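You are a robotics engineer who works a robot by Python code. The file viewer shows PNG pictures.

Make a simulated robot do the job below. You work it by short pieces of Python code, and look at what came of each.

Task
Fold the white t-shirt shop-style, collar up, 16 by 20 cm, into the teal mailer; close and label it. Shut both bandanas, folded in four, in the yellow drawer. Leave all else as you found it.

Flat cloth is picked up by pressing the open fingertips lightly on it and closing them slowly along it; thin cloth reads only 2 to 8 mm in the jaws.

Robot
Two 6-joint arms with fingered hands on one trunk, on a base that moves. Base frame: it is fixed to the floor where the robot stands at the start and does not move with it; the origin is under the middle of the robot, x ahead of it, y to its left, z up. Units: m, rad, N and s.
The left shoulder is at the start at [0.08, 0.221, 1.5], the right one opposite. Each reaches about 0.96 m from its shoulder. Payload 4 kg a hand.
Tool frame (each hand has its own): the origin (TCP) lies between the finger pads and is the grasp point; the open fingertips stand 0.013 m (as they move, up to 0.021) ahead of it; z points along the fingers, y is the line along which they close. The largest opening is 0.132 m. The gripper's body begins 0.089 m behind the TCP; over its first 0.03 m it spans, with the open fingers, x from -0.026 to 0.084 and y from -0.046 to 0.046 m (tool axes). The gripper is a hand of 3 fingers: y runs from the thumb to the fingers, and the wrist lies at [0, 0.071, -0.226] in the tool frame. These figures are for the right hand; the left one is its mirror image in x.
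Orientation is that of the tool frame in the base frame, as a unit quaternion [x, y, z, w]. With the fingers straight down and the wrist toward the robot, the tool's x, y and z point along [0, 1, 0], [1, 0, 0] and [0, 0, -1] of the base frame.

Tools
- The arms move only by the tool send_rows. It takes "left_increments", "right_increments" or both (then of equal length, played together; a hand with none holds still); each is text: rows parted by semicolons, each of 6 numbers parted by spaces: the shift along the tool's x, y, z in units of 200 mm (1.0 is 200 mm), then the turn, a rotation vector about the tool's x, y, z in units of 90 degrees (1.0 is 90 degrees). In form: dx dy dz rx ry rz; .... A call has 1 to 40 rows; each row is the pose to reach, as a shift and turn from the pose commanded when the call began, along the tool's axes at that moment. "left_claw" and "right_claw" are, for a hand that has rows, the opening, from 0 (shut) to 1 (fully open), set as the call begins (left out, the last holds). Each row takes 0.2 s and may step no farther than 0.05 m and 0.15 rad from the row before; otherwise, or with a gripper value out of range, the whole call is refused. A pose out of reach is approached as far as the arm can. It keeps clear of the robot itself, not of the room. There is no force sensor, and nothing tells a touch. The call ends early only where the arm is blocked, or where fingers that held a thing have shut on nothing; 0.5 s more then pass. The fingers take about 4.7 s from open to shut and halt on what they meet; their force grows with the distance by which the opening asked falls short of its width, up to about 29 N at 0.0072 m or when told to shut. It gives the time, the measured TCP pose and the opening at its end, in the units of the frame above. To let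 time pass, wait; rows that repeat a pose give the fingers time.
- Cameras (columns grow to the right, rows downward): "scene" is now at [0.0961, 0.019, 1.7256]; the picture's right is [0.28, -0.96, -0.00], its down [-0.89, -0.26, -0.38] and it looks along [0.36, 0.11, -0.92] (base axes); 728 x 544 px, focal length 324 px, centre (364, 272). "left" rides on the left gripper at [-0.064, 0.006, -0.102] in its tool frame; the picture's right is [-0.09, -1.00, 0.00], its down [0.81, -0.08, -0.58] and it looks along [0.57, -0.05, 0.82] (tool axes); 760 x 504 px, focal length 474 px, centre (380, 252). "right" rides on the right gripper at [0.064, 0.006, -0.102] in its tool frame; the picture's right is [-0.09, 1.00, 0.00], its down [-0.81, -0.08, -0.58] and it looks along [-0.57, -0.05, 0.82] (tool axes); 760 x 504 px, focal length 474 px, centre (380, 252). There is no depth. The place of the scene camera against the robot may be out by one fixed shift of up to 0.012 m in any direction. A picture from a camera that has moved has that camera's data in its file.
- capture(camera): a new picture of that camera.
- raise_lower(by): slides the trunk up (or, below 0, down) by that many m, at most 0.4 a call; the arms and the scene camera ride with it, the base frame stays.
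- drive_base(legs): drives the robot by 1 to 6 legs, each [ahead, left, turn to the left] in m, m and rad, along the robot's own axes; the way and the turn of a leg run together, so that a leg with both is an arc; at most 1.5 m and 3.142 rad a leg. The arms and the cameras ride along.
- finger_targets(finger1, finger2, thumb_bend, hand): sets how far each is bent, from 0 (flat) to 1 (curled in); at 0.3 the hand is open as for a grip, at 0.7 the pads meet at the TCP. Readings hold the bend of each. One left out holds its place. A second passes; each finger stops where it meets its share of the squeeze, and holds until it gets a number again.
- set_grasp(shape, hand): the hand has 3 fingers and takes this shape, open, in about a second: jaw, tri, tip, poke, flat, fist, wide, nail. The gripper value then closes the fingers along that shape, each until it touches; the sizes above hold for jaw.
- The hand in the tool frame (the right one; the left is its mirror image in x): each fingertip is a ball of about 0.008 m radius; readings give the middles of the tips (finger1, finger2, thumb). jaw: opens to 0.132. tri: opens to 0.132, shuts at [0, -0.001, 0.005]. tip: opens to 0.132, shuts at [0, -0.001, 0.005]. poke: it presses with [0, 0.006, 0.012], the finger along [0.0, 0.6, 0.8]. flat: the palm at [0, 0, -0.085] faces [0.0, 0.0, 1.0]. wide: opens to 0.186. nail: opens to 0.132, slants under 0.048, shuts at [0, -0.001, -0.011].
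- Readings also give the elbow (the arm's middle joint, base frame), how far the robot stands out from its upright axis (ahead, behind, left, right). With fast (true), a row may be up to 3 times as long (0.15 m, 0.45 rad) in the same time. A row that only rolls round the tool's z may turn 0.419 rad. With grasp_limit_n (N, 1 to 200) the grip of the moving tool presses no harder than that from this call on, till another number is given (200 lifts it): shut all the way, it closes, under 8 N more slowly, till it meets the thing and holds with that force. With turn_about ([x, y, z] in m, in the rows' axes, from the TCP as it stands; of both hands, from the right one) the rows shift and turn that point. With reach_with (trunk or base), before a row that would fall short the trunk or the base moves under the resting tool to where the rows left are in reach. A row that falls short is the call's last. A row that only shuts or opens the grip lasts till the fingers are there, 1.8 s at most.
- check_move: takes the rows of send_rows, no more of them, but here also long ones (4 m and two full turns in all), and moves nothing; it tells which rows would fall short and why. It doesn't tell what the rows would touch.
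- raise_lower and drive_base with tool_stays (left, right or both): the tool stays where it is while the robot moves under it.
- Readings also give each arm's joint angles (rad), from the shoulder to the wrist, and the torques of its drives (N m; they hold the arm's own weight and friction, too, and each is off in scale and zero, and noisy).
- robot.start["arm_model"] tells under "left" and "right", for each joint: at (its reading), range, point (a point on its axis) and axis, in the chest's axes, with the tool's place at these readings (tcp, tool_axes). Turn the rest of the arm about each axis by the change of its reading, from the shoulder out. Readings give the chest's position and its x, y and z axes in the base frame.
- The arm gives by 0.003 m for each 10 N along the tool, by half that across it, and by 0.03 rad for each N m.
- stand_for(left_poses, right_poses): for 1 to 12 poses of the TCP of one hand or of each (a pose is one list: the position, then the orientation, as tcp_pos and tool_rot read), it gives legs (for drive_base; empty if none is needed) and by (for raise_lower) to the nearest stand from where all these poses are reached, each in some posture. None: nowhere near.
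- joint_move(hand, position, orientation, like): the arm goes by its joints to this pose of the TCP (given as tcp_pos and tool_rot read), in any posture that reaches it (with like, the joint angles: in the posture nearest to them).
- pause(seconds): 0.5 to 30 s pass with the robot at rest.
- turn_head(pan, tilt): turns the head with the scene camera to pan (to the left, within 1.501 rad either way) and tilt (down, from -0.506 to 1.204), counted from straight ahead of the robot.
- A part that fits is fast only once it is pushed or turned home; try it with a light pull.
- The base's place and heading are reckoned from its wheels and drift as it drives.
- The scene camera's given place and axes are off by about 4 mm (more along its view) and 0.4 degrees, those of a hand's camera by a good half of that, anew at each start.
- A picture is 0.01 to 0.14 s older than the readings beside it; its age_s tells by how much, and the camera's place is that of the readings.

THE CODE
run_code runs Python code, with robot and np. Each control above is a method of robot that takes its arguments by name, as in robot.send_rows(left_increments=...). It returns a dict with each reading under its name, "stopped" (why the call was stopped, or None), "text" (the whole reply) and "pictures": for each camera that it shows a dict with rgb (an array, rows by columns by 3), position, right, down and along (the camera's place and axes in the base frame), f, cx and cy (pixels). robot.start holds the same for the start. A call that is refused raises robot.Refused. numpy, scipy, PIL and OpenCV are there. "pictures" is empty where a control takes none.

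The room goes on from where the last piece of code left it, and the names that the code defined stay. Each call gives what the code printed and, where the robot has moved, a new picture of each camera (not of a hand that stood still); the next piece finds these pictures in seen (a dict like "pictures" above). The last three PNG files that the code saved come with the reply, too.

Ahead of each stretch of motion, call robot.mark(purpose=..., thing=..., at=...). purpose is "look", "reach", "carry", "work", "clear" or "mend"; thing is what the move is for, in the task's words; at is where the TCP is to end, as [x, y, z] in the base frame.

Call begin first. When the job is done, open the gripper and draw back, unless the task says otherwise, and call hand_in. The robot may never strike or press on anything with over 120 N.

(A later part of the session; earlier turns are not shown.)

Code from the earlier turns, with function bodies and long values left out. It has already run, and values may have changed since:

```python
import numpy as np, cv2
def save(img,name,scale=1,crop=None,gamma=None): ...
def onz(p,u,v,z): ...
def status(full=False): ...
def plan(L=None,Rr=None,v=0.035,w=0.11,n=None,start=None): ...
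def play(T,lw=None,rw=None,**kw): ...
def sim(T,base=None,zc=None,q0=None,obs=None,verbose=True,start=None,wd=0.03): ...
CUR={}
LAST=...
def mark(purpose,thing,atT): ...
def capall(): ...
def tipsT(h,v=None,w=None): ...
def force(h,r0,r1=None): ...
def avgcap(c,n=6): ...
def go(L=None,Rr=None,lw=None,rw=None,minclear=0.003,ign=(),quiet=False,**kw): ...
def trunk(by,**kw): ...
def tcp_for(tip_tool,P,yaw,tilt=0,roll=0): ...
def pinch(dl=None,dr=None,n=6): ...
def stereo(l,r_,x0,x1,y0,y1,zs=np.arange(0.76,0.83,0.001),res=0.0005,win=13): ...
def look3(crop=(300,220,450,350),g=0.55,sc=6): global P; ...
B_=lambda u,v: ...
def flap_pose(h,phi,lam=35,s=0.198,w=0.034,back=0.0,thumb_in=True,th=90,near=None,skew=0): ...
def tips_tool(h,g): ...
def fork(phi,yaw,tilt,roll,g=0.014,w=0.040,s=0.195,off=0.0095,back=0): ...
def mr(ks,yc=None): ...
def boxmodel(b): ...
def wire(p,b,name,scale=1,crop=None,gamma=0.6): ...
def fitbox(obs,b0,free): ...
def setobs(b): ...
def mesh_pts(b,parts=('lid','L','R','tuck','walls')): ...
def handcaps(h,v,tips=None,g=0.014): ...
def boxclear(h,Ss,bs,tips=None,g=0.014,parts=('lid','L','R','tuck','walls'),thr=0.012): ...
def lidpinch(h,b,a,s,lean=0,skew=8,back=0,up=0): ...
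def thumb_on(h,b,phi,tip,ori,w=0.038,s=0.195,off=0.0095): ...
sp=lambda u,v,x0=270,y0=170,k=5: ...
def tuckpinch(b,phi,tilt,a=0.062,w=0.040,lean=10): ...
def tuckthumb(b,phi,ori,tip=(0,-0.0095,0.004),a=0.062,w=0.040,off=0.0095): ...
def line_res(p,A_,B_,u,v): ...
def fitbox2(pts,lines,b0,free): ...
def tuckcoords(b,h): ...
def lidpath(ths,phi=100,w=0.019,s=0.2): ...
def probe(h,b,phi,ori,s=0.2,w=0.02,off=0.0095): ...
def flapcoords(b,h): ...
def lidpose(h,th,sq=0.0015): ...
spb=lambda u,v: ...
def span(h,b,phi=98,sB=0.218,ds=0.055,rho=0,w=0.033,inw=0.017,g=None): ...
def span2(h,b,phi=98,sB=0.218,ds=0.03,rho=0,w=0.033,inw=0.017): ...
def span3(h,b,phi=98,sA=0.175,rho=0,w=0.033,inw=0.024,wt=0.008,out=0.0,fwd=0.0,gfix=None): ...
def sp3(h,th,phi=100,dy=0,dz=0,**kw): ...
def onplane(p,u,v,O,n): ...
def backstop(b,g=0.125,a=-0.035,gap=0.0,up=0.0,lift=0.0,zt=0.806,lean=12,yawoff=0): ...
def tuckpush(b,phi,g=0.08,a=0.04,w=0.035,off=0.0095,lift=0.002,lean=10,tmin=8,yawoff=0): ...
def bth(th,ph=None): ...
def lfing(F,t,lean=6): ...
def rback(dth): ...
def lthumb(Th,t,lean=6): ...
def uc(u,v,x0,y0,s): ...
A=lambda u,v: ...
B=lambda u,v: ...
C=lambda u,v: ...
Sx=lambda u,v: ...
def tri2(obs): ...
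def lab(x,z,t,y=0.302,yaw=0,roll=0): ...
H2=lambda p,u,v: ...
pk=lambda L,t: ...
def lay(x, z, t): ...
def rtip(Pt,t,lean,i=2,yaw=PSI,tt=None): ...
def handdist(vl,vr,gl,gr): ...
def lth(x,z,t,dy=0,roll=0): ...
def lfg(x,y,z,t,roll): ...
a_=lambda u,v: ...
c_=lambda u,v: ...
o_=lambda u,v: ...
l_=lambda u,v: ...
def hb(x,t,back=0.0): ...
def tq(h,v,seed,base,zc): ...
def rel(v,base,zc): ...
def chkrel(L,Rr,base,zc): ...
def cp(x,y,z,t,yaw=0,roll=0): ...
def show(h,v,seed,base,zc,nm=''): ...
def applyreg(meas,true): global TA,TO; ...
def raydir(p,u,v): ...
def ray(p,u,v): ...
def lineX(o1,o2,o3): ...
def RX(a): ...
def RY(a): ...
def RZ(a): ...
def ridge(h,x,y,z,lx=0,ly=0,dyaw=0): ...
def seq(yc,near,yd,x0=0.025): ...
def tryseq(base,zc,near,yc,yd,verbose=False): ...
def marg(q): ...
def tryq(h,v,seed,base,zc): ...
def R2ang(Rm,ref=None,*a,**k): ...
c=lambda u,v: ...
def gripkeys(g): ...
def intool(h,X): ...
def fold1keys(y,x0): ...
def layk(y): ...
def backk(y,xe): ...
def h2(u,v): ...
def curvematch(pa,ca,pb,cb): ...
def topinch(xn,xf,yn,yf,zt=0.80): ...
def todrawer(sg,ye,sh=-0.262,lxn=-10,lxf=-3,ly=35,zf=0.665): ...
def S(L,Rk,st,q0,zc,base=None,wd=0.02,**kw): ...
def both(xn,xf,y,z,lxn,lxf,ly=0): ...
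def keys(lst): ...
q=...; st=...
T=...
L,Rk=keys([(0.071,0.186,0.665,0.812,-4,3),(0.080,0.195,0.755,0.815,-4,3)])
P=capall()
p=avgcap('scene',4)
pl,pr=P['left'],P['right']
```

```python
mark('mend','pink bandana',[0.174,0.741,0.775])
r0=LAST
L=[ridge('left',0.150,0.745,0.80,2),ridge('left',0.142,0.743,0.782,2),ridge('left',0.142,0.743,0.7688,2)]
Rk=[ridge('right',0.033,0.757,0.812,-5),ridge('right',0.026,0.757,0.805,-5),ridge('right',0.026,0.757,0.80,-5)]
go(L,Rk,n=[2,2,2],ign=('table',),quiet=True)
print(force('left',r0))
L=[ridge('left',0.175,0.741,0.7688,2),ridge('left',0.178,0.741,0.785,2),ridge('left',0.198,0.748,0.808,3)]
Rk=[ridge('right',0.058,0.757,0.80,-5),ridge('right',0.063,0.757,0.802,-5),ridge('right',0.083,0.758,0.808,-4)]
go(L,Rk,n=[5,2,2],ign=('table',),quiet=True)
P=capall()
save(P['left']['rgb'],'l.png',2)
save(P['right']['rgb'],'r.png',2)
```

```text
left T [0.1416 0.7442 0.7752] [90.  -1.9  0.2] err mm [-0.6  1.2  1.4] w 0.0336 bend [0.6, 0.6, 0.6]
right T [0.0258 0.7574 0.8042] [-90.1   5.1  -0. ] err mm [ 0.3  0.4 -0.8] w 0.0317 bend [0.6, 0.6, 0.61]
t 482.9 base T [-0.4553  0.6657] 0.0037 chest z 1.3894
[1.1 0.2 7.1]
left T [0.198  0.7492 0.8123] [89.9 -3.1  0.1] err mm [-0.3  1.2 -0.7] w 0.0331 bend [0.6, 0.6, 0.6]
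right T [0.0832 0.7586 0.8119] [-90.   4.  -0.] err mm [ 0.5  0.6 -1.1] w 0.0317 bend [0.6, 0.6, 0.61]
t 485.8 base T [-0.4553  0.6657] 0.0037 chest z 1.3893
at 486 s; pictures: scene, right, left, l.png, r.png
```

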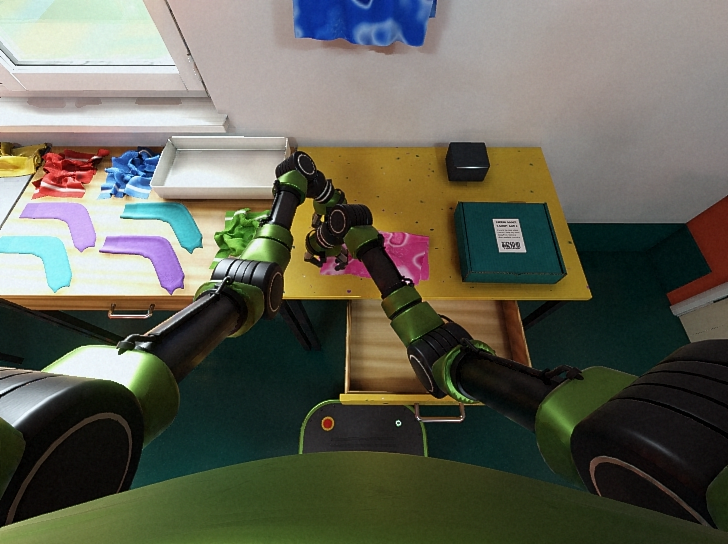

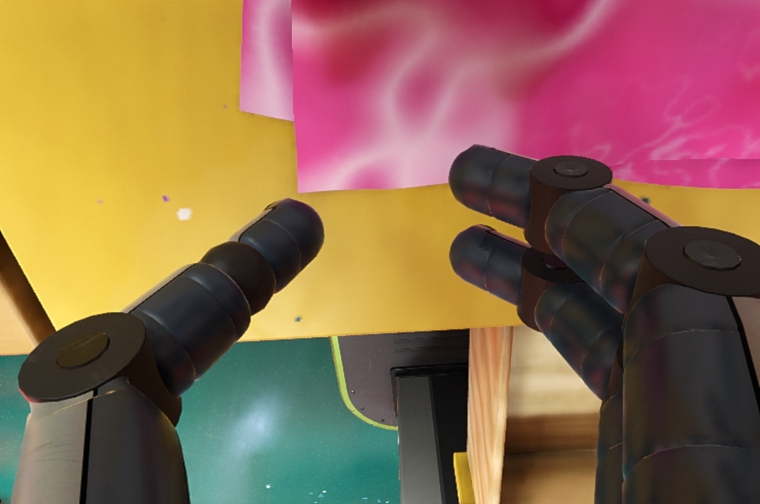

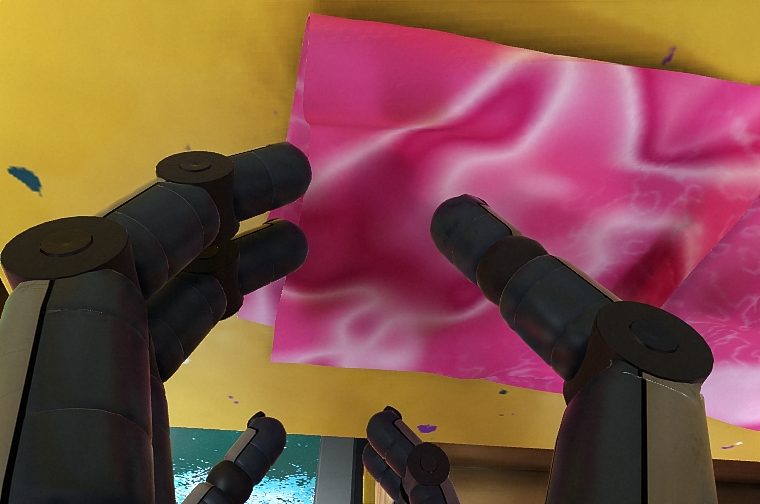

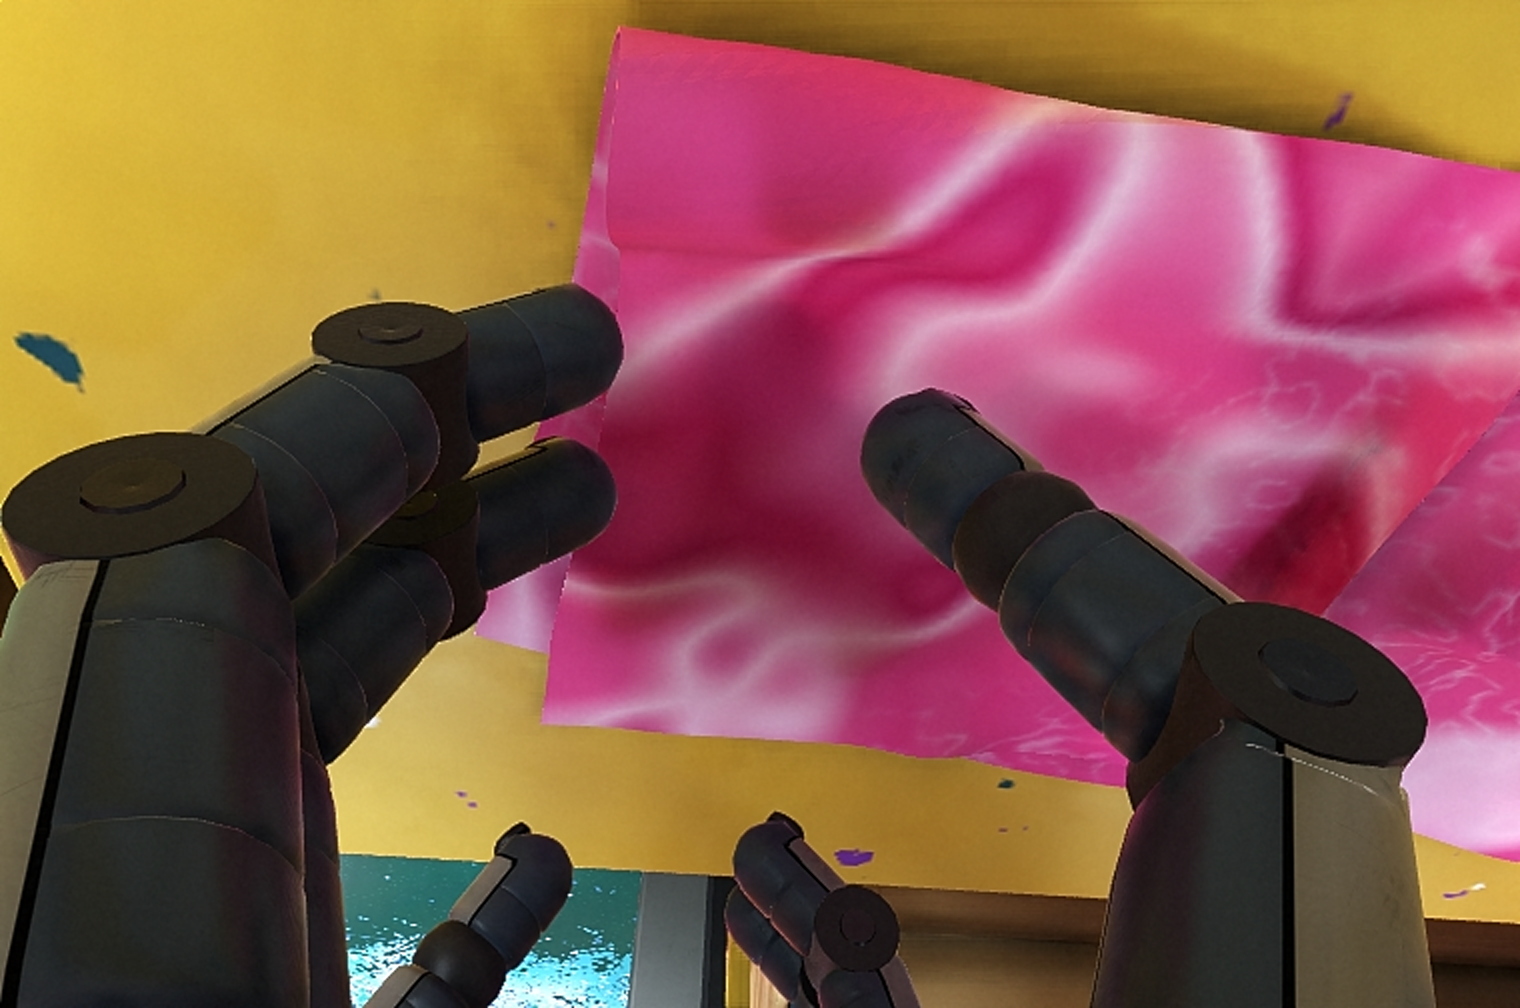

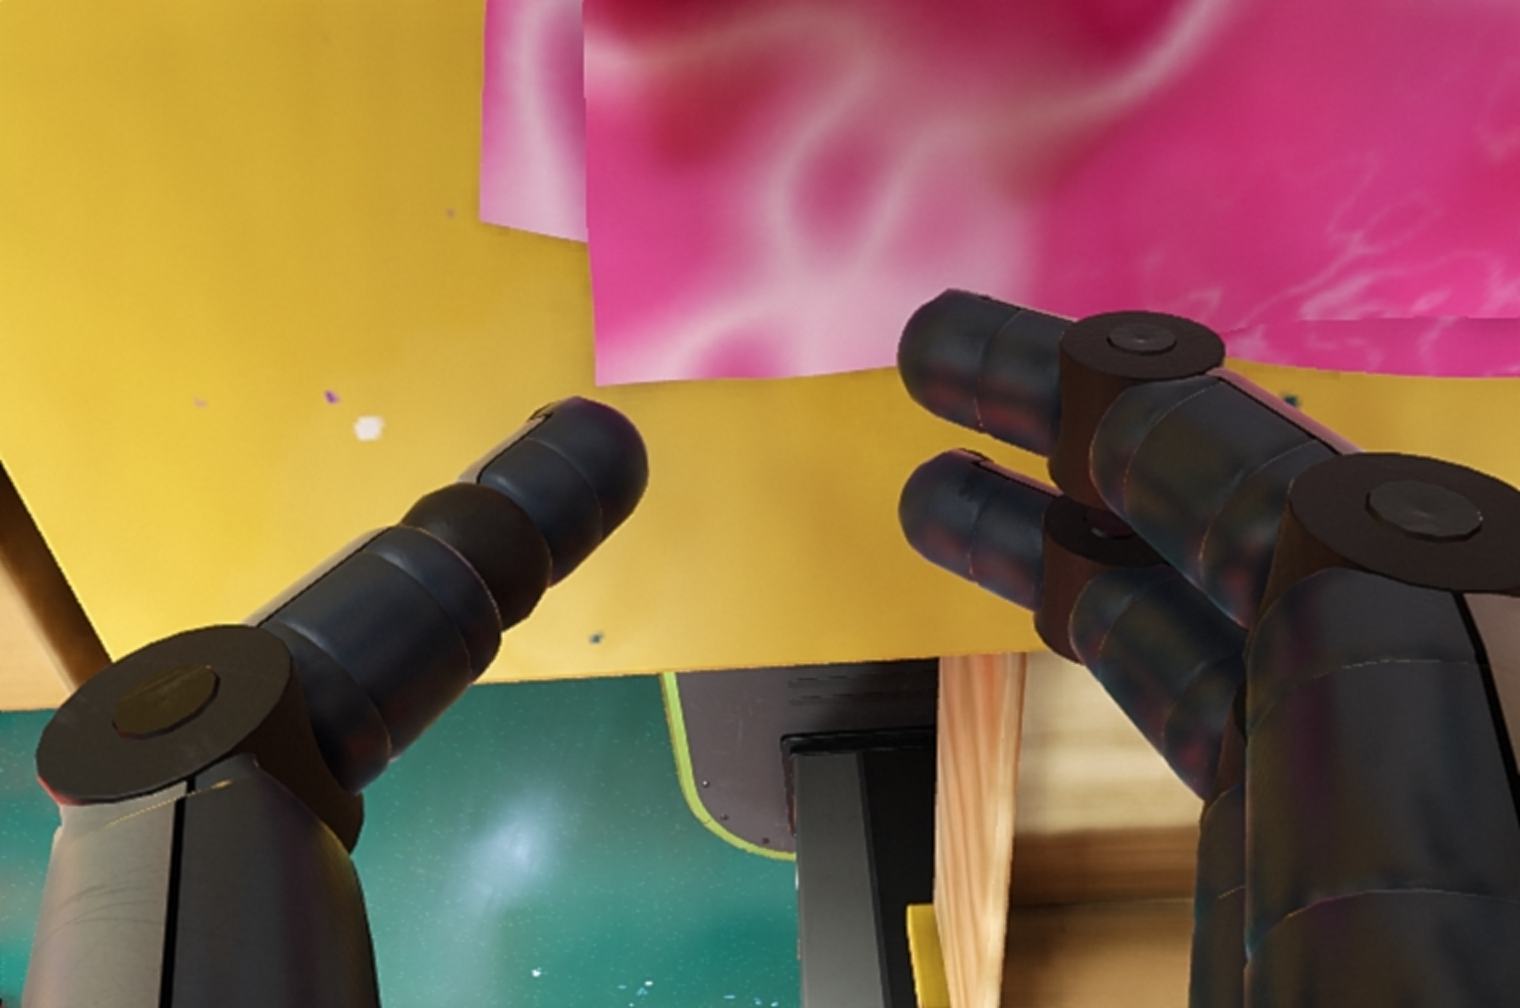

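```python
pl,pr=P['left'],P['right']
print('lower corner',tri2([(pl,*h2(476,635)),(pr,*h2(480,220))]))
print('upper corner',tri2([(pl,*h2(541,722)),(pr,*h2(597,385))]))
print('lower edge',[np.round(onz(pr,*h2(*uv),0.761),4) for uv in[(480,220),(487,0),(587,242)]],[np.round(onz(pl,*h2(*uv),0.761),4) for uv in[(540,425),(573,280),(597,150)]])
print('upper edge',[np.round(onz(pr,*h2(*uv),0.763),4) for uv in[(597,385),(587,242),(583,0)]],[np.round(onz(pl,*h2(*uv),0.763),4) for uv in[(570,560),(600,430),(618,280)]])
print('hem',[np.round(onz(pr,*h2(*uv),0.762),4) for uv in[(800,376),(1230,332),(1400,318),(1400,374)]])
for z in(0.765,0.772,0.78):
    print(z,'loop',[np.round(onz(pl,*h2(*uv),z),4) for uv in[(620,27),(613,245),(900,65),(1200,122),(1500,168)]])
p=avgcap('scene',6); save(p['rgb'],'s.png',6,(285,205,455,320))
```

```text
lower corner (array([0.106 , 0.8036, 0.7614]), [[0.2, -0.0], [-0.3, 0.0]])
upper corner (array([0.0755, 0.7902, 0.761 ]), [[0.6, -0.1], [-0.8, 0.1]])
lower edge [array([0.1059, 0.8037, 0.761 ]), array([0.1368, 0.795 , 0.761 ]), array([0.1008, 0.787 , 0.761 ])] [array([0.1654, 0.7862, 0.761 ]), array([0.1963, 0.779 , 0.761 ]), array([0.2189, 0.7745, 0.761 ])]
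upper edge [array([0.0764, 0.7894, 0.763 ]), array([0.1013, 0.7866, 0.763 ]), array([0.1356, 0.7808, 0.763 ])] [array([0.1328, 0.7811, 0.763 ]), array([0.1667, 0.7744, 0.763 ]), array([0.198, 0.771, 0.763])]
hem [array([0.0746, 0.7538, 0.762 ]), array([0.0763, 0.6802, 0.762 ]), array([0.0764, 0.6521, 0.762 ]), array([0.0659, 0.6495, 0.762 ])]
0.765 loop [array([0.238 , 0.7705, 0.765 ]), array([0.205 , 0.7716, 0.765 ]), array([0.2367, 0.7297, 0.765 ]), array([0.2331, 0.6831, 0.765 ]), array([0.2307, 0.6341, 0.765 ])]
0.772 loop [array([0.2395, 0.7696, 0.772 ]), array([0.2081, 0.7707, 0.772 ]), array([0.2383, 0.7308, 0.772 ]), array([0.2348, 0.6863, 0.772 ]), array([0.2326, 0.6396, 0.772 ])]
0.78 loop [array([0.2412, 0.7687, 0.78  ]), array([0.2116, 0.7697, 0.78  ]), array([0.2401, 0.732 , 0.78  ]), array([0.2368, 0.6901, 0.78  ]), array([0.2347, 0.646 , 0.78  ])]
at 486 s; pictures: s.png
```

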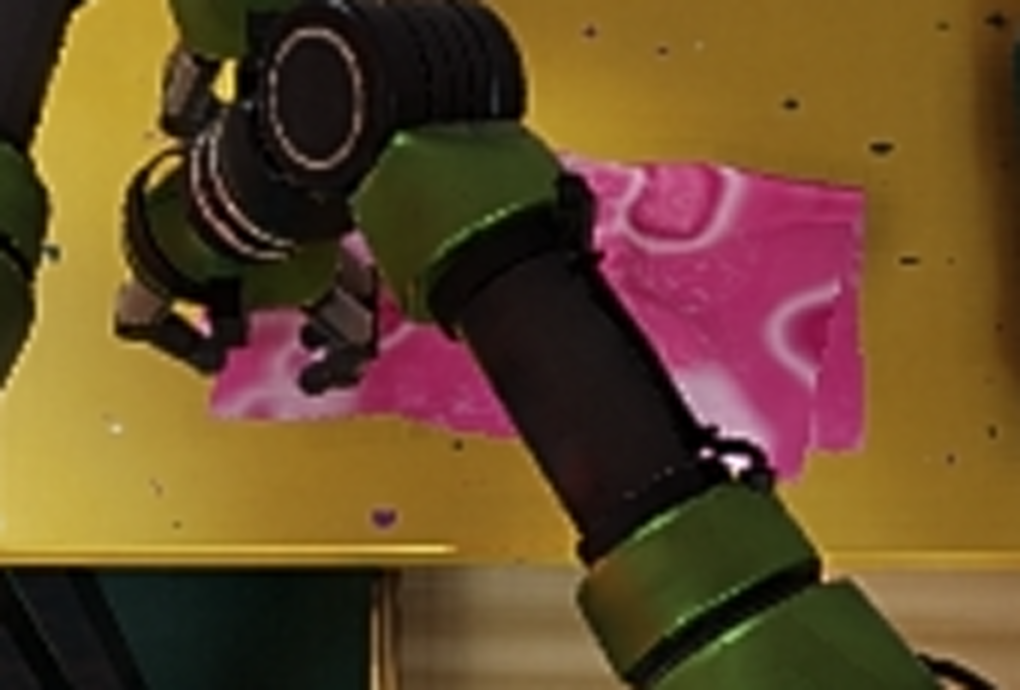

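```python
def thumbat(h,X,lx,ly,dyaw,w):
    v=ridge(h,0,0,0,lx,ly,dyaw)
    return tcp_for([0,-(w/2+0.009),0.0045],X,*v[3:])
vf=ridge('left',0.214,0.7425,0.768,2,0,-6)
for lx in(-15,-20,-25,-30):
    vn=thumbat('right',[0.126,0.7915,0.769],lx,12,-6,0.036)
    print(lx,np.round(vn,3),handdist(vf,vn,0.0,0.036),[(n,round(min(a[2],b[2])-r,4)) for n,a,b,r in handcaps('right',vn,None,0.036) if n in('f1tip','f2tip','thtip','thd','f2d')])
st={h:CUR[h].copy() for h in CUR}
vn=thumbat('right',[0.126,0.7915,0.769],-22,14,-6,0.036)
st,q=S([vf,vf,vf+[0.003,0,0.005,0,0,0]],[ridge('right',0.088,0.765,0.80,-12,6,-6),vn,ridge('right',0.097,0.768,0.768,-4,0,-6)],st,None,1.389)
```

```text
-15 [  0.122   0.766   0.779 -96.04   13.675 -13.497] (np.float64(0.0169), 'neck', 'cam') [('f1tip', np.float64(0.7746)), ('f2tip', np.float64(0.7685)), ('f2d', np.float64(0.7785)), ('thtip', np.float64(0.7615)), ('thd', np.float64(0.7688))]
-20 [  0.122   0.766   0.779 -96.195  18.646 -14.052] (np.float64(0.0261), 'neck', 'cam') [('f1tip', np.float64(0.7756)), ('f2tip', np.float64(0.7675)), ('f2d', np.float64(0.7773)), ('thtip', np.float64(0.7615)), ('thd', np.float64(0.7685))]
-25 [  0.121   0.766   0.779 -96.407  23.616 -14.64 ] (np.float64(0.0362), 'neck', 'cam') [('f1tip', np.float64(0.7765)), ('f2tip', np.float64(0.7666)), ('f2d', np.float64(0.776)), ('thtip', np.float64(0.7614)), ('thd', np.float64(0.7682))]
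-30 [  0.121   0.766   0.778 -96.686  28.584 -15.274] (np.float64(0.0467), 'neck', 'cam') [('f1tip', np.float64(0.7775)), ('f2tip', np.float64(0.7657)), ('f2d', np.float64(0.7747)), ('thtip', np.float64(0.7614)), ('thd', np.float64(0.7678))]
rows 9
  left {'err': 0.001, 'marg': 0.113, 'dq': 0.304, 'j4': 0.148, 'at': (2, 4)} q [-0.13  0.93  0.    0.17  0.75 -1.23  1.29]
  right {'err': 0.0, 'marg': 0.77, 'dq': 0.132, 'j4': 1.143, 'at': (0, 6)} q [-0.52  0.38  0.    1.14  0.58 -1.1   2.01]
  clear {'arms': (0.018, 8, 'palm', 'cam')}
at 486 s; pictures: none, as the robot has not moved
```

```python
mark('reach','pink bandana',[0.214,0.7425,0.773])
go([ridge('left',0.214,0.7425,0.815,1,0,-6)],[ridge('right',0.098,0.768,0.82,-12,8,-6)],lw=0.030,rw=0.036,n=[3],quiet=True)
trunk(-0.03)
r0=LAST
go([ridge('left',0.214,0.7425,0.7678,1,0,-6)],None,n=[3],ign=('table',))
print(force('left',r0))
pinch([0,0,0.001],None,n=6)
P=capall()
save(P['left']['rgb'],'l.png',2)
save(P['right']['rgb'],'r.png',2)
```

```text
left T [0.2138 0.7427 0.819 ] [84.  -0.8  0.3] err mm [-0.3  0.2 -1. ] w 0.0295 bend [0.61, 0.61, 0.61]
right T [0.0971 0.7694 0.8239] [-95.9  11.4  -9.3] err mm [ 0.1  0.6 -0.9] w 0.0353 bend [0.59, 0.59, 0.6]
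t 487.5 base T [-0.4553  0.6657] 0.0037 chest z 1.3893
left T [0.2137 0.7424 0.7891] [84.  -0.9  0.2] err mm [0. 0. 0.] w 0.0295 bend [0.61, 0.61, 0.61]
right T [0.0964 0.7689 0.7947] [-95.9  11.4  -9.4] err mm [0. 0. 0.] w 0.0353 bend [0.59, 0.59, 0.6]
t 488.7 base T [-0.4553  0.6657] 0.0037 chest z 1.3596
rows 3
  left {'err': 0.0, 'marg': 0.54, 'dq': 0.043, 'j4': 0.659, 'at': (0, 6)} q [-0.13  0.72  0.    0.66  0.71 -1.43  1.47]
  clear {'arms': (0.007, 0, 'fore', 'wrist')}
left T [0.2151 0.7426 0.7751] [84.  -0.8  0.3] err mm [1.  0.1 2.3] w 0.0295 bend [0.62, 0.61, 0.61]
right T [0.0962 0.7689 0.7945] [-95.9  11.4  -9.3] err mm [-0.2  0.  -0.2] w 0.0353 bend [0.59, 0.59, 0.6]
t 490.0 base T [-0.4553  0.6657] 0.0037 chest z 1.3596
[ 0.2 -0.8  4.8]
left T [0.2149 0.7427 0.7751] [84.  -0.8  0.2] err mm [0.8 0.2 1.3] w 0.0 bend [0.71, 0.71, 0.7]
right T [0.0966 0.7689 0.7945] [-95.9  11.4  -9.3] err mm [ 0.2 -0.  -0.2] w 0.0353 bend [0.59, 0.59, 0.6]
t 493.3 base T [-0.4553  0.6657] 0.0037 chest z 1.3595
left gap mm [10.7 10.6]
at 493 s; pictures: scene, right, left, l.png, r.png
```

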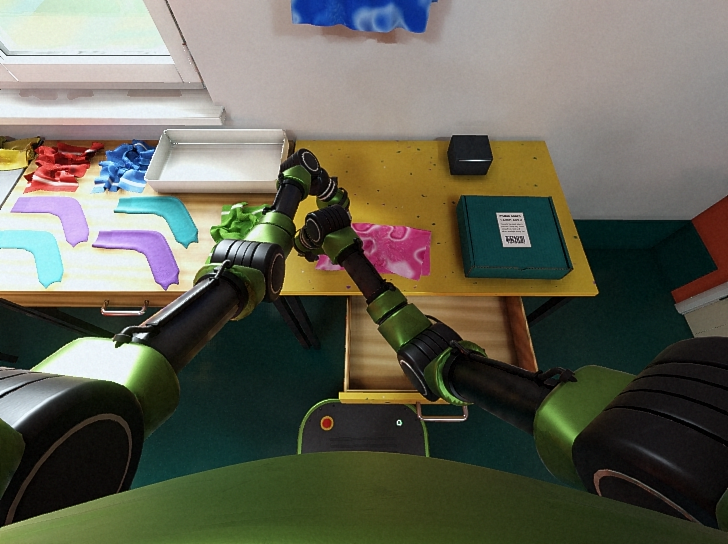

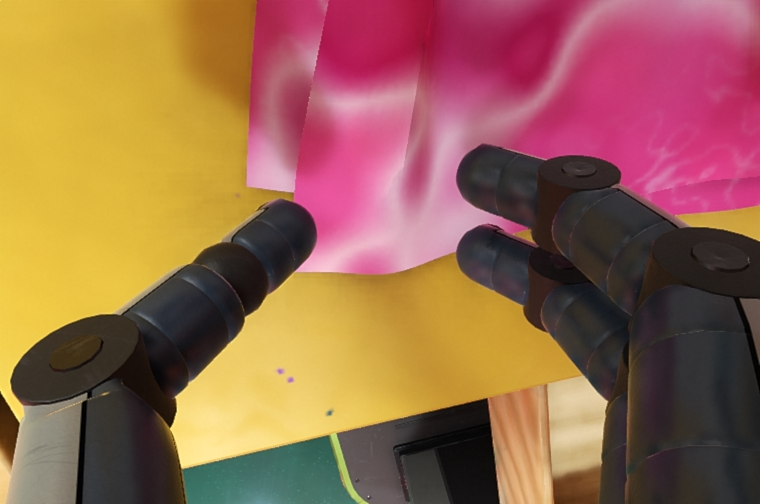

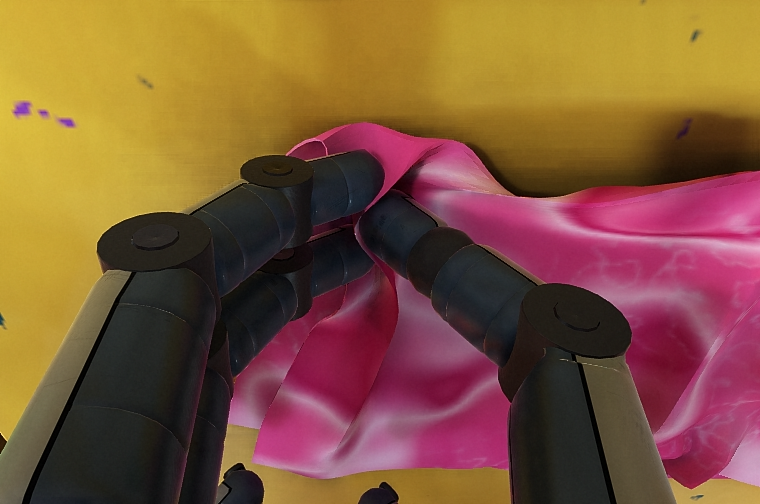

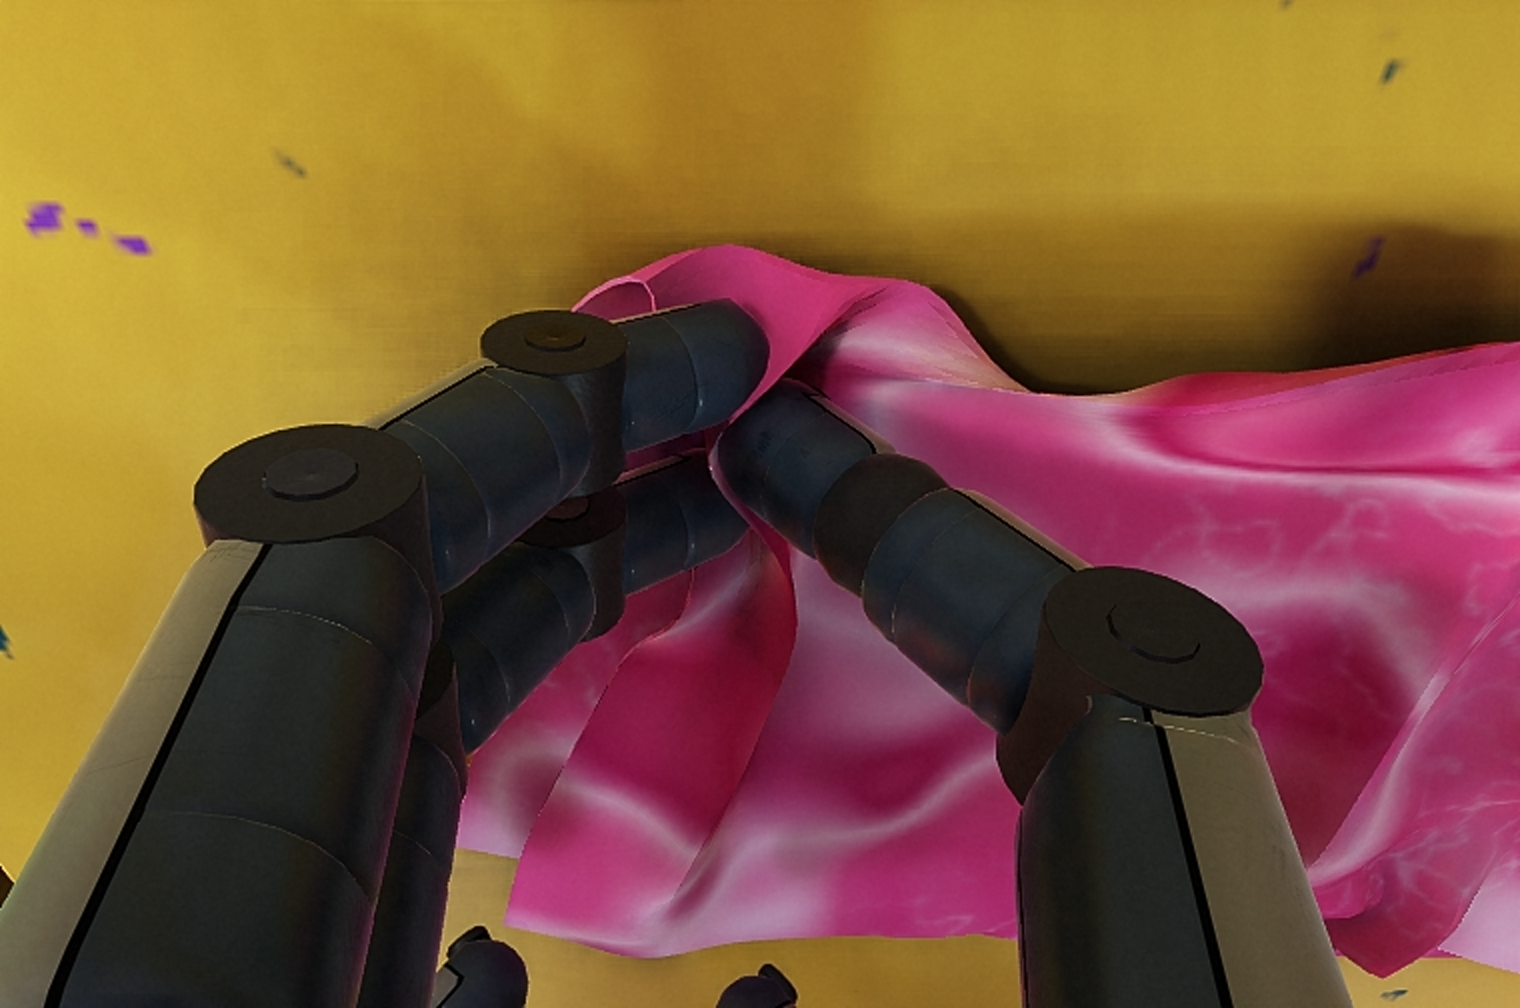

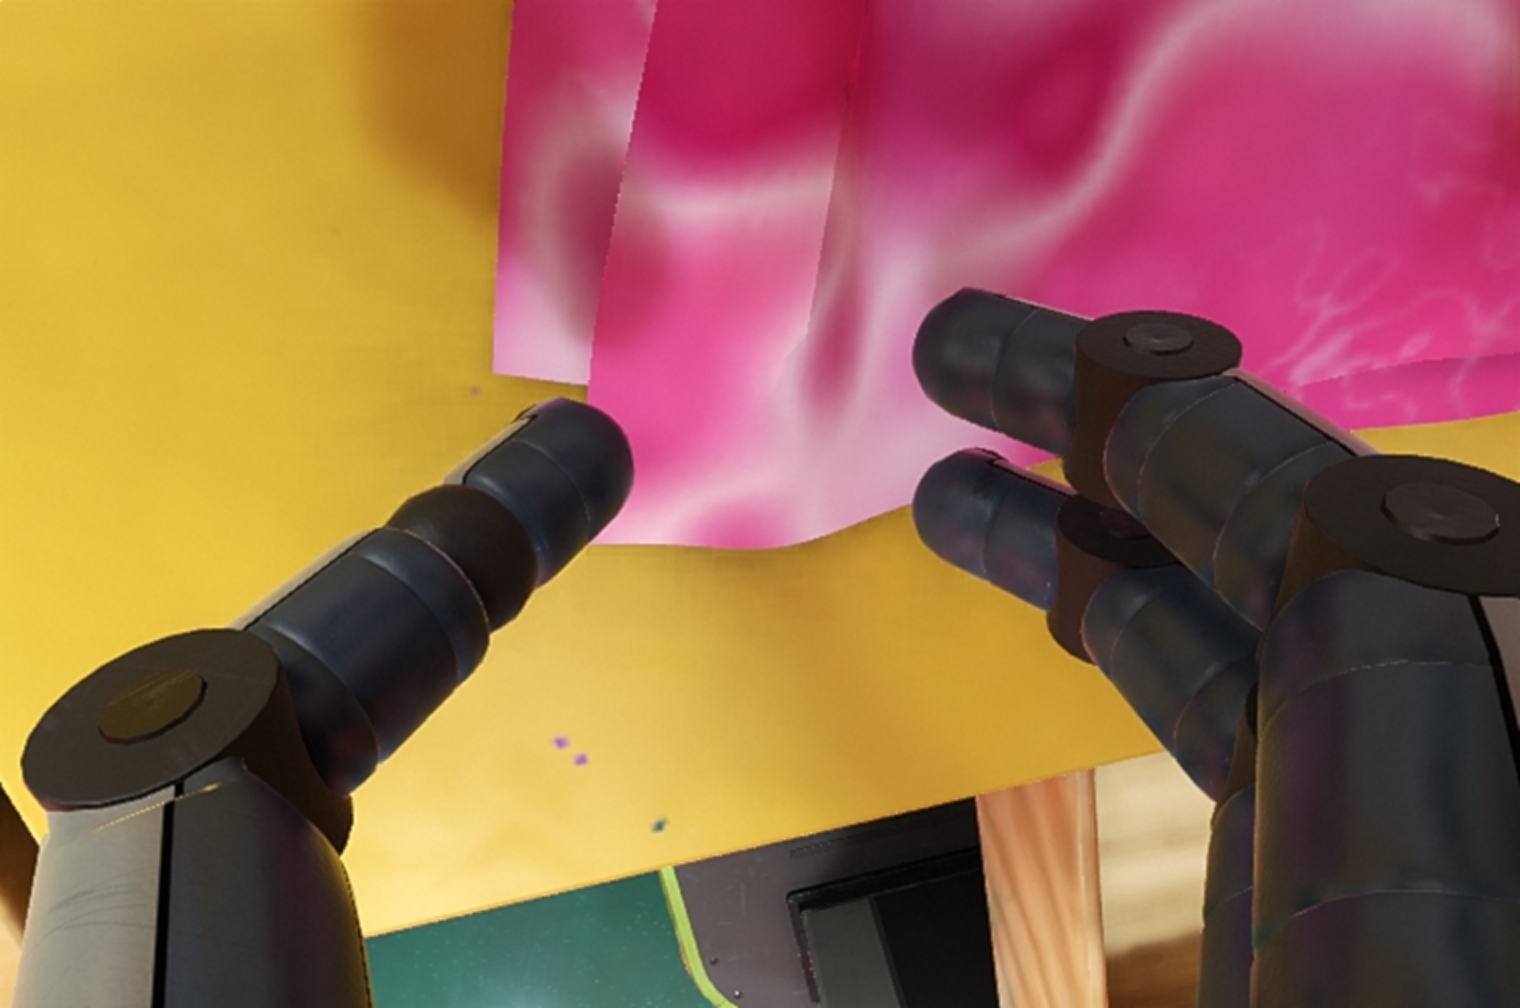

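```python
pl,pr=P['left'],P['right']
print('lower edge',[np.round(onz(pr,*h2(*uv),0.761),4) for uv in[(493,372),(503,180),(513,0),(588,385)]])
print('upper corner',np.round(onz(pl,*h2(505,922),0.763),4),'lower by left',np.round(onz(pl,*h2(458,848),0.761),4))
print('upper edge',[np.round(onz(pr,*h2(*uv),0.763),4) for uv in[(588,385),(620,190),(657,0)]])
print(curvematch(pr,[h2(588,385),h2(620,190),h2(657,0)],pl,[h2(505,922),h2(530,820),h2(570,745),h2(620,660)]))
print('ridge',curvematch(pr,[h2(805,340),h2(835,170),h2(865,20)],pl,[h2(660,920),h2(720,830),h2(770,720),h2(797,620)]))
print('hem',[np.round(onz(pr,*h2(*uv),0.763),4) for uv in[(600,544),(770,548),(910,505),(1050,461),(1400,427),(1400,368)]])
st={h:CUR[h].copy() for h in CUR}
for lx,ly in((-18,8),(-18,11),(-22,11),(-15,11),(-15,8)):
    vn=thumbat('right',[0.124,0.790,0.768],lx,ly,-6,0.0353)
    print(lx,ly,[(n,round(min(a[2],b[2])-r,4)) for n,a,b,r in handcaps('right',vn,None,0.0353) if n in('f1tip','f2tip','thtip')])
    S([CUR['left']+[0,0,0.006,0,0,0]],[vn],st,None,1.3595)
```

```text
lower edge [array([0.1095, 0.805 , 0.761 ]), array([0.1359, 0.7956, 0.761 ]), array([0.1574, 0.7878, 0.761 ]), array([0.1044, 0.7916, 0.761 ])]
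upper corner [0.0835 0.7982 0.763 ] lower by left [0.1085 0.8043 0.761 ]
upper edge [array([0.1049, 0.7914, 0.763 ]), array([0.1314, 0.7798, 0.763 ]), array([0.1539, 0.7691, 0.763 ])]
[(np.float64(0.0), array([0.104, 0.792, 0.757])), (np.float64(0.1), array([0.131, 0.78 , 0.756])), (np.float64(0.0), array([0.154, 0.769, 0.758]))]
ridge [(np.float64(0.0), array([0.107, 0.759, 0.773])), (np.float64(0.2), array([0.129, 0.752, 0.778])), (np.float64(0.0), array([0.146, 0.745, 0.776]))]
hem [array([0.0788, 0.7963, 0.763 ]), array([0.0713, 0.7693, 0.763 ]), array([0.0733, 0.7448, 0.763 ]), array([0.0755, 0.7204, 0.763 ]), array([0.0672, 0.6581, 0.763 ]), array([0.0781, 0.6589, 0.763 ])]
-18 8 [('f1tip', np.float64(0.7705)), ('f2tip', np.float64(0.7631)), ('thtip', np.float64(0.7605))]
rows 3
  left {'err': 0.0, 'marg': 0.555, 'dq': 0.015, 'j4': 0.677, 'at': (2, 6)} q [-0.13  0.71  0.    0.7   0.71 -1.45  1.49]
  right {'err': 0.0, 'marg': 0.843, 'dq': 0.058, 'j4': 1.272, 'at': (0, 6)} q [-0.6   0.35  0.    1.27  0.29 -1.07  2.08]
  clear {'arms': (0.011, 0, 'fore', 'wrist')}
-18 11 [('f1tip', np.float64(0.7732)), ('f2tip', np.float64(0.7659)), ('thtip', np.float64(0.7605))]
rows 3
  left {'err': 0.0, 'marg': 0.555, 'dq': 0.015, 'j4': 0.677, 'at': (2, 6)} q [-0.13  0.71  0.    0.7   0.71 -1.45  1.49]
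  right {'err': 0.0, 'marg': 0.835, 'dq': 0.046, 'j4': 1.246, 'at': (0, 6)} q [-0.62  0.37  0.    1.25  0.24 -1.09  2.1 ]
  clear {'arms': (0.008, 1, 'fore', 'wrist')}
-22 11 [('f1tip', np.float64(0.7739)), ('f2tip', np.float64(0.7651)), ('thtip', np.float64(0.7605))]
rows 3
  left {'err': 0.0, 'marg': 0.555, 'dq': 0.015, 'j4': 0.677, 'at': (2, 6)} q [-0.13  0.71  0.    0.7   0.71 -1.45  1.49]
  right {'err': 0.0, 'marg': 0.849, 'dq': 0.067, 'j4': 1.283, 'at': (0, 6)} q [-0.63  0.34  0.    1.28  0.2  -1.05  2.09]
  clear {'arms': (0.009, 0, 'fore', 'wrist')}
-15 11 [('f1tip', np.float64(0.7726)), ('f2tip', np.float64(0.7665)), ('thtip', np.float64(0.7605))]
rows 3
  left {'err': 0.0, 'marg': 0.555, 'dq': 0.015, 'j4': 0.677, 'at': (2, 6)} q [-0.13  0.71  0.    0.7   0.71 -1.45  1.49]
  right {'err': 0.0, 'marg': 0.825, 'dq': 0.056, 'j4': 1.213, 'at': (0, 6)} q [-0.6   0.4   0.    1.21  0.27 -1.13  2.11]
  clear {'arms': (0.005, 2, 'fore', 'wrist')}
-15 8 [('f1tip', np.float64(0.7699)), ('f2tip', np.float64(0.7637)), ('thtip', np.float64(0.7605))]
rows 3
  left {'err': 0.0, 'marg': 0.555, 'dq': 0.015, 'j4': 0.677, 'at': (2, 6)} q [-0.13  0.71  0.    0.7   0.71 -1.45  1.49]
  right {'err': 0.0, 'marg': 0.833, 'dq': 0.044, 'j4': 1.241, 'at': (0, 6)} q [-0.58  0.38  0.    1.24  0.32 -1.1   2.08]
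  clear {'arms': (0.01, 0, 'fore', 'wrist')}
at 493 s; pictures: none, as the robot has not moved
```

```python
mark('mend','pink bandana',[0.10,0.772,0.778])
vl=CUR['left'].copy()
r0=LAST
go([vl+[0,0,0.004,0,0,0],vl+[0,0,0.007,0,0,0]],[thumbat('right',[0.123,0.7925,0.779],-17,10,-6,0.0353),thumbat('right',[0.124,0.7925,0.7665],-17,10,-6,0.0353)],n=[2,2],ign=('table',),quiet=True)
print(force('right',r0))
go([vl+[0.004,0,0.007,0,0,0]],[thumbat('right',[0.102,0.797,0.7665],-13,9,-6,0.0353)],n=[5],ign=('table',),quiet=True)
print(force('right',r0),force('left',r0))
P=capall()
save(P['left']['rgb'],'l.png',2)
save(P['right']['rgb'],'r.png',2)
```

```text
left T [0.2145 0.7426 0.7809] [84.  -0.9  0.2] err mm [0.4 0.1 0.1] w 0.0 bend [0.71, 0.71, 0.7]
right T [0.1208 0.7688 0.7789] [-96.3  15.8 -11.3] err mm [0.8 1.5 3.5] w 0.0355 bend [0.59, 0.59, 0.6]
t 494.7 base T [-0.4553  0.6657] 0.0037 chest z 1.3597
[-2.1  1.5  7.7]
left T [0.2181 0.7423 0.7812] [84.  -0.9  0.3] err mm [ 0.  -0.2  0.4] w 0.0 bend [0.71, 0.71, 0.7]
right T [0.1026 0.7719 0.7788] [-96.7  12.5 -10. ] err mm [4.3 0.3 3.8] w 0.036 bend [0.59, 0.59, 0.59]
t 496.3 base T [-0.4552  0.6657] 0.0037 chest z 1.3596
[ 3.4 -1.8  8.7] [-0.3  1.2 -4.2]
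at 496 s; pictures: scene, right, left, l.png, r.png
```

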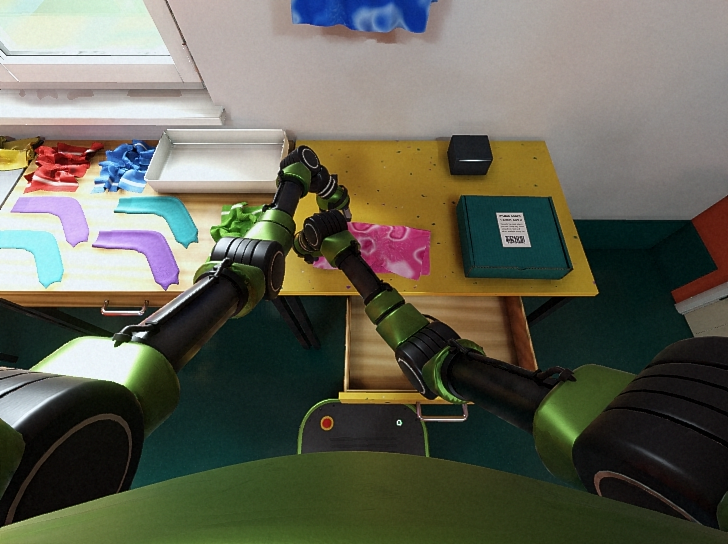

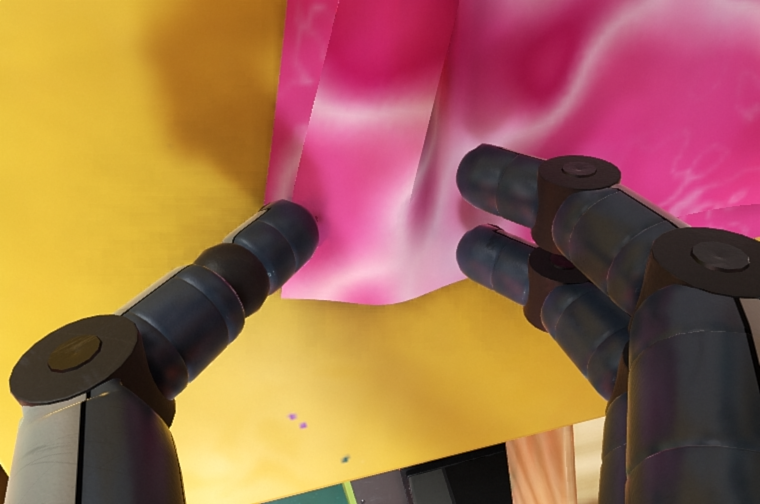

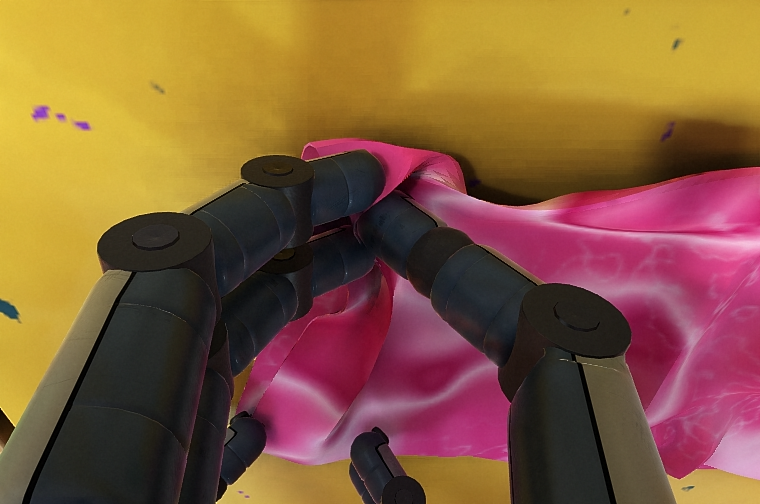

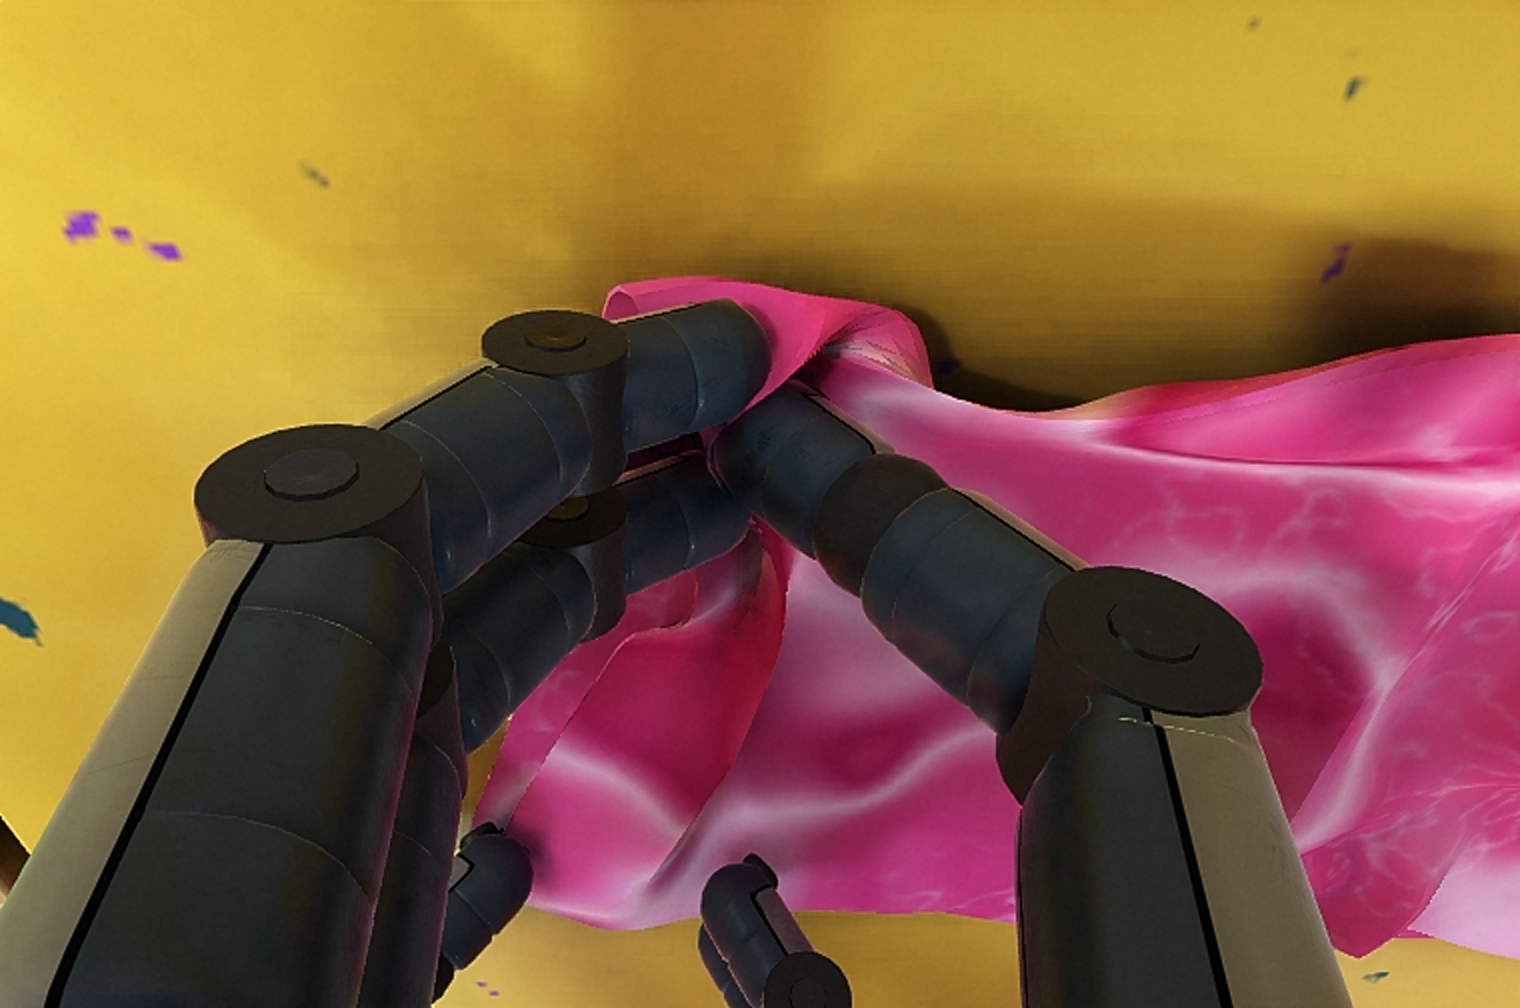

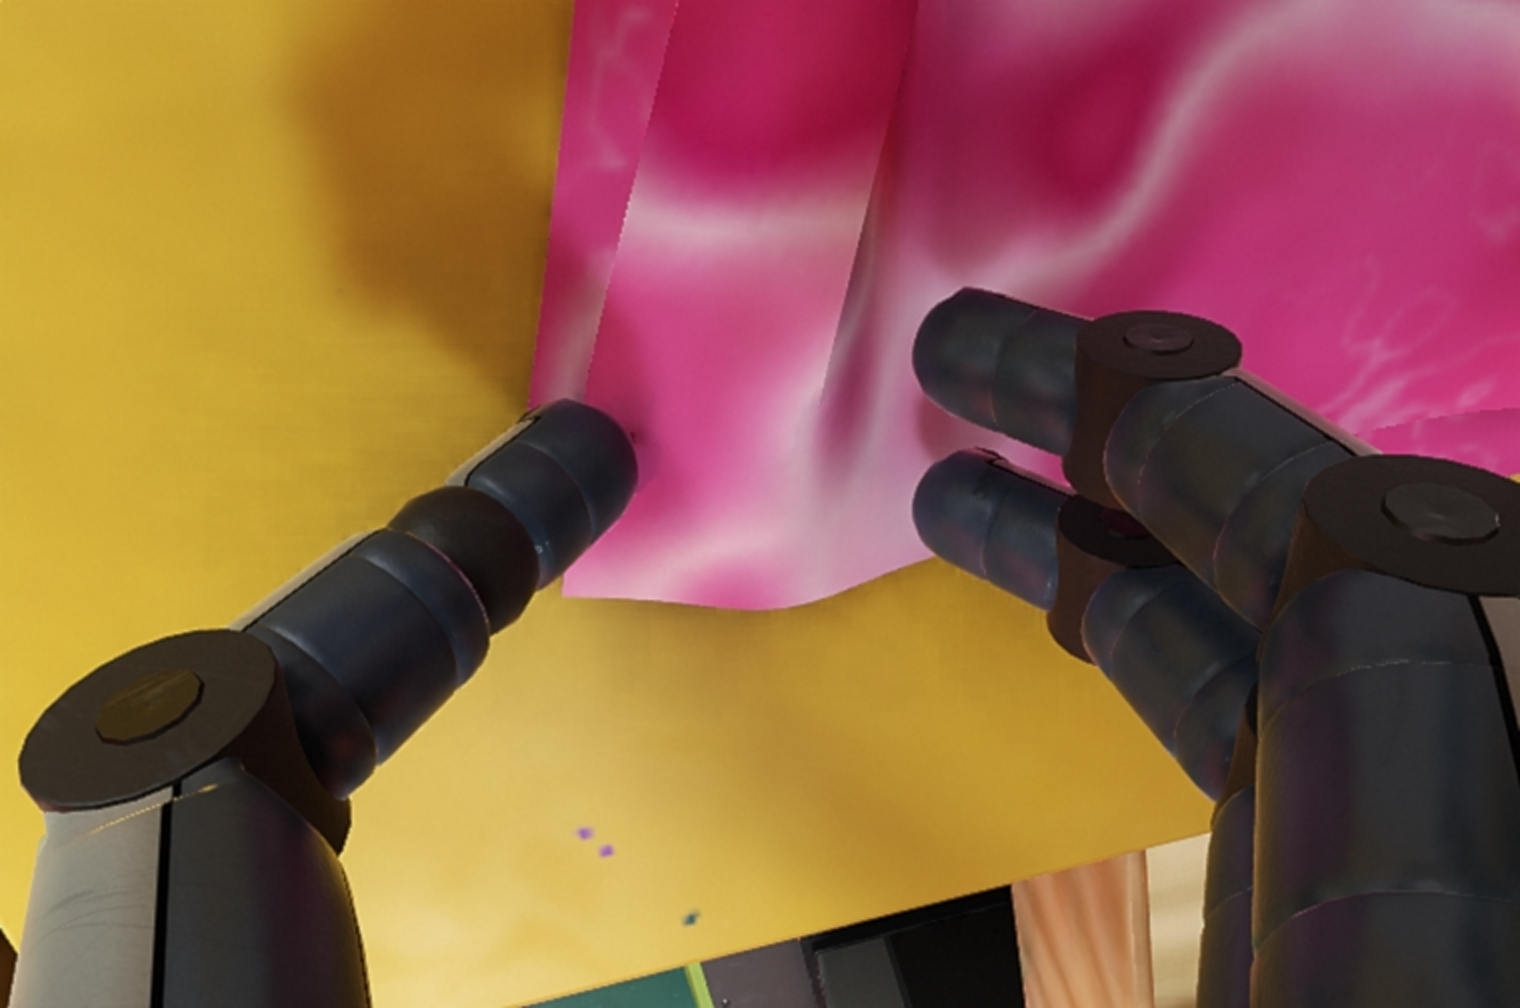

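```python
pl,pr=P['left'],P['right']
print('lower edge',[np.round(onz(pr,*h2(*uv),0.761),4) for uv in[(528,405),(548,220),(573,0)]])
print('upper edge',[np.round(onz(pr,*h2(*uv),0.763),4) for uv in[(563,597),(585,400),(625,220),(678,0)]])
print('hem',[np.round(onz(pr,*h2(*uv),0.763),4) for uv in[(760,609),(930,560)]],[np.round(onz(pl,*h2(*uv),0.762),4) for uv in[(700,918),(850,912),(1000,918)]])
print(np.round(tipsT('right'),4))
save(pr['rgb'],'r.png',6,(220,150,400,320),0.8)
```

```text
lower edge [array([0.1141, 0.8015, 0.761 ]), array([0.1371, 0.7921, 0.761 ]), array([0.161 , 0.7822, 0.761 ])]
upper edge [array([0.0855, 0.8045, 0.763 ]), array([0.1135, 0.7936, 0.763 ]), array([0.1352, 0.7824, 0.763 ]), array([0.1584, 0.7699, 0.763 ])]
hem [array([0.076 , 0.7767, 0.763 ]), array([0.0773, 0.7497, 0.763 ])] [array([0.0751, 0.7553, 0.762 ]), array([0.0774, 0.7199, 0.762 ]), array([0.0746, 0.6843, 0.762 ])]
[[0.1118 0.7443 0.7806]
 [0.0895 0.7468 0.7744]
 [0.1068 0.7973 0.7706]]
at 496 s; pictures: r.png
```

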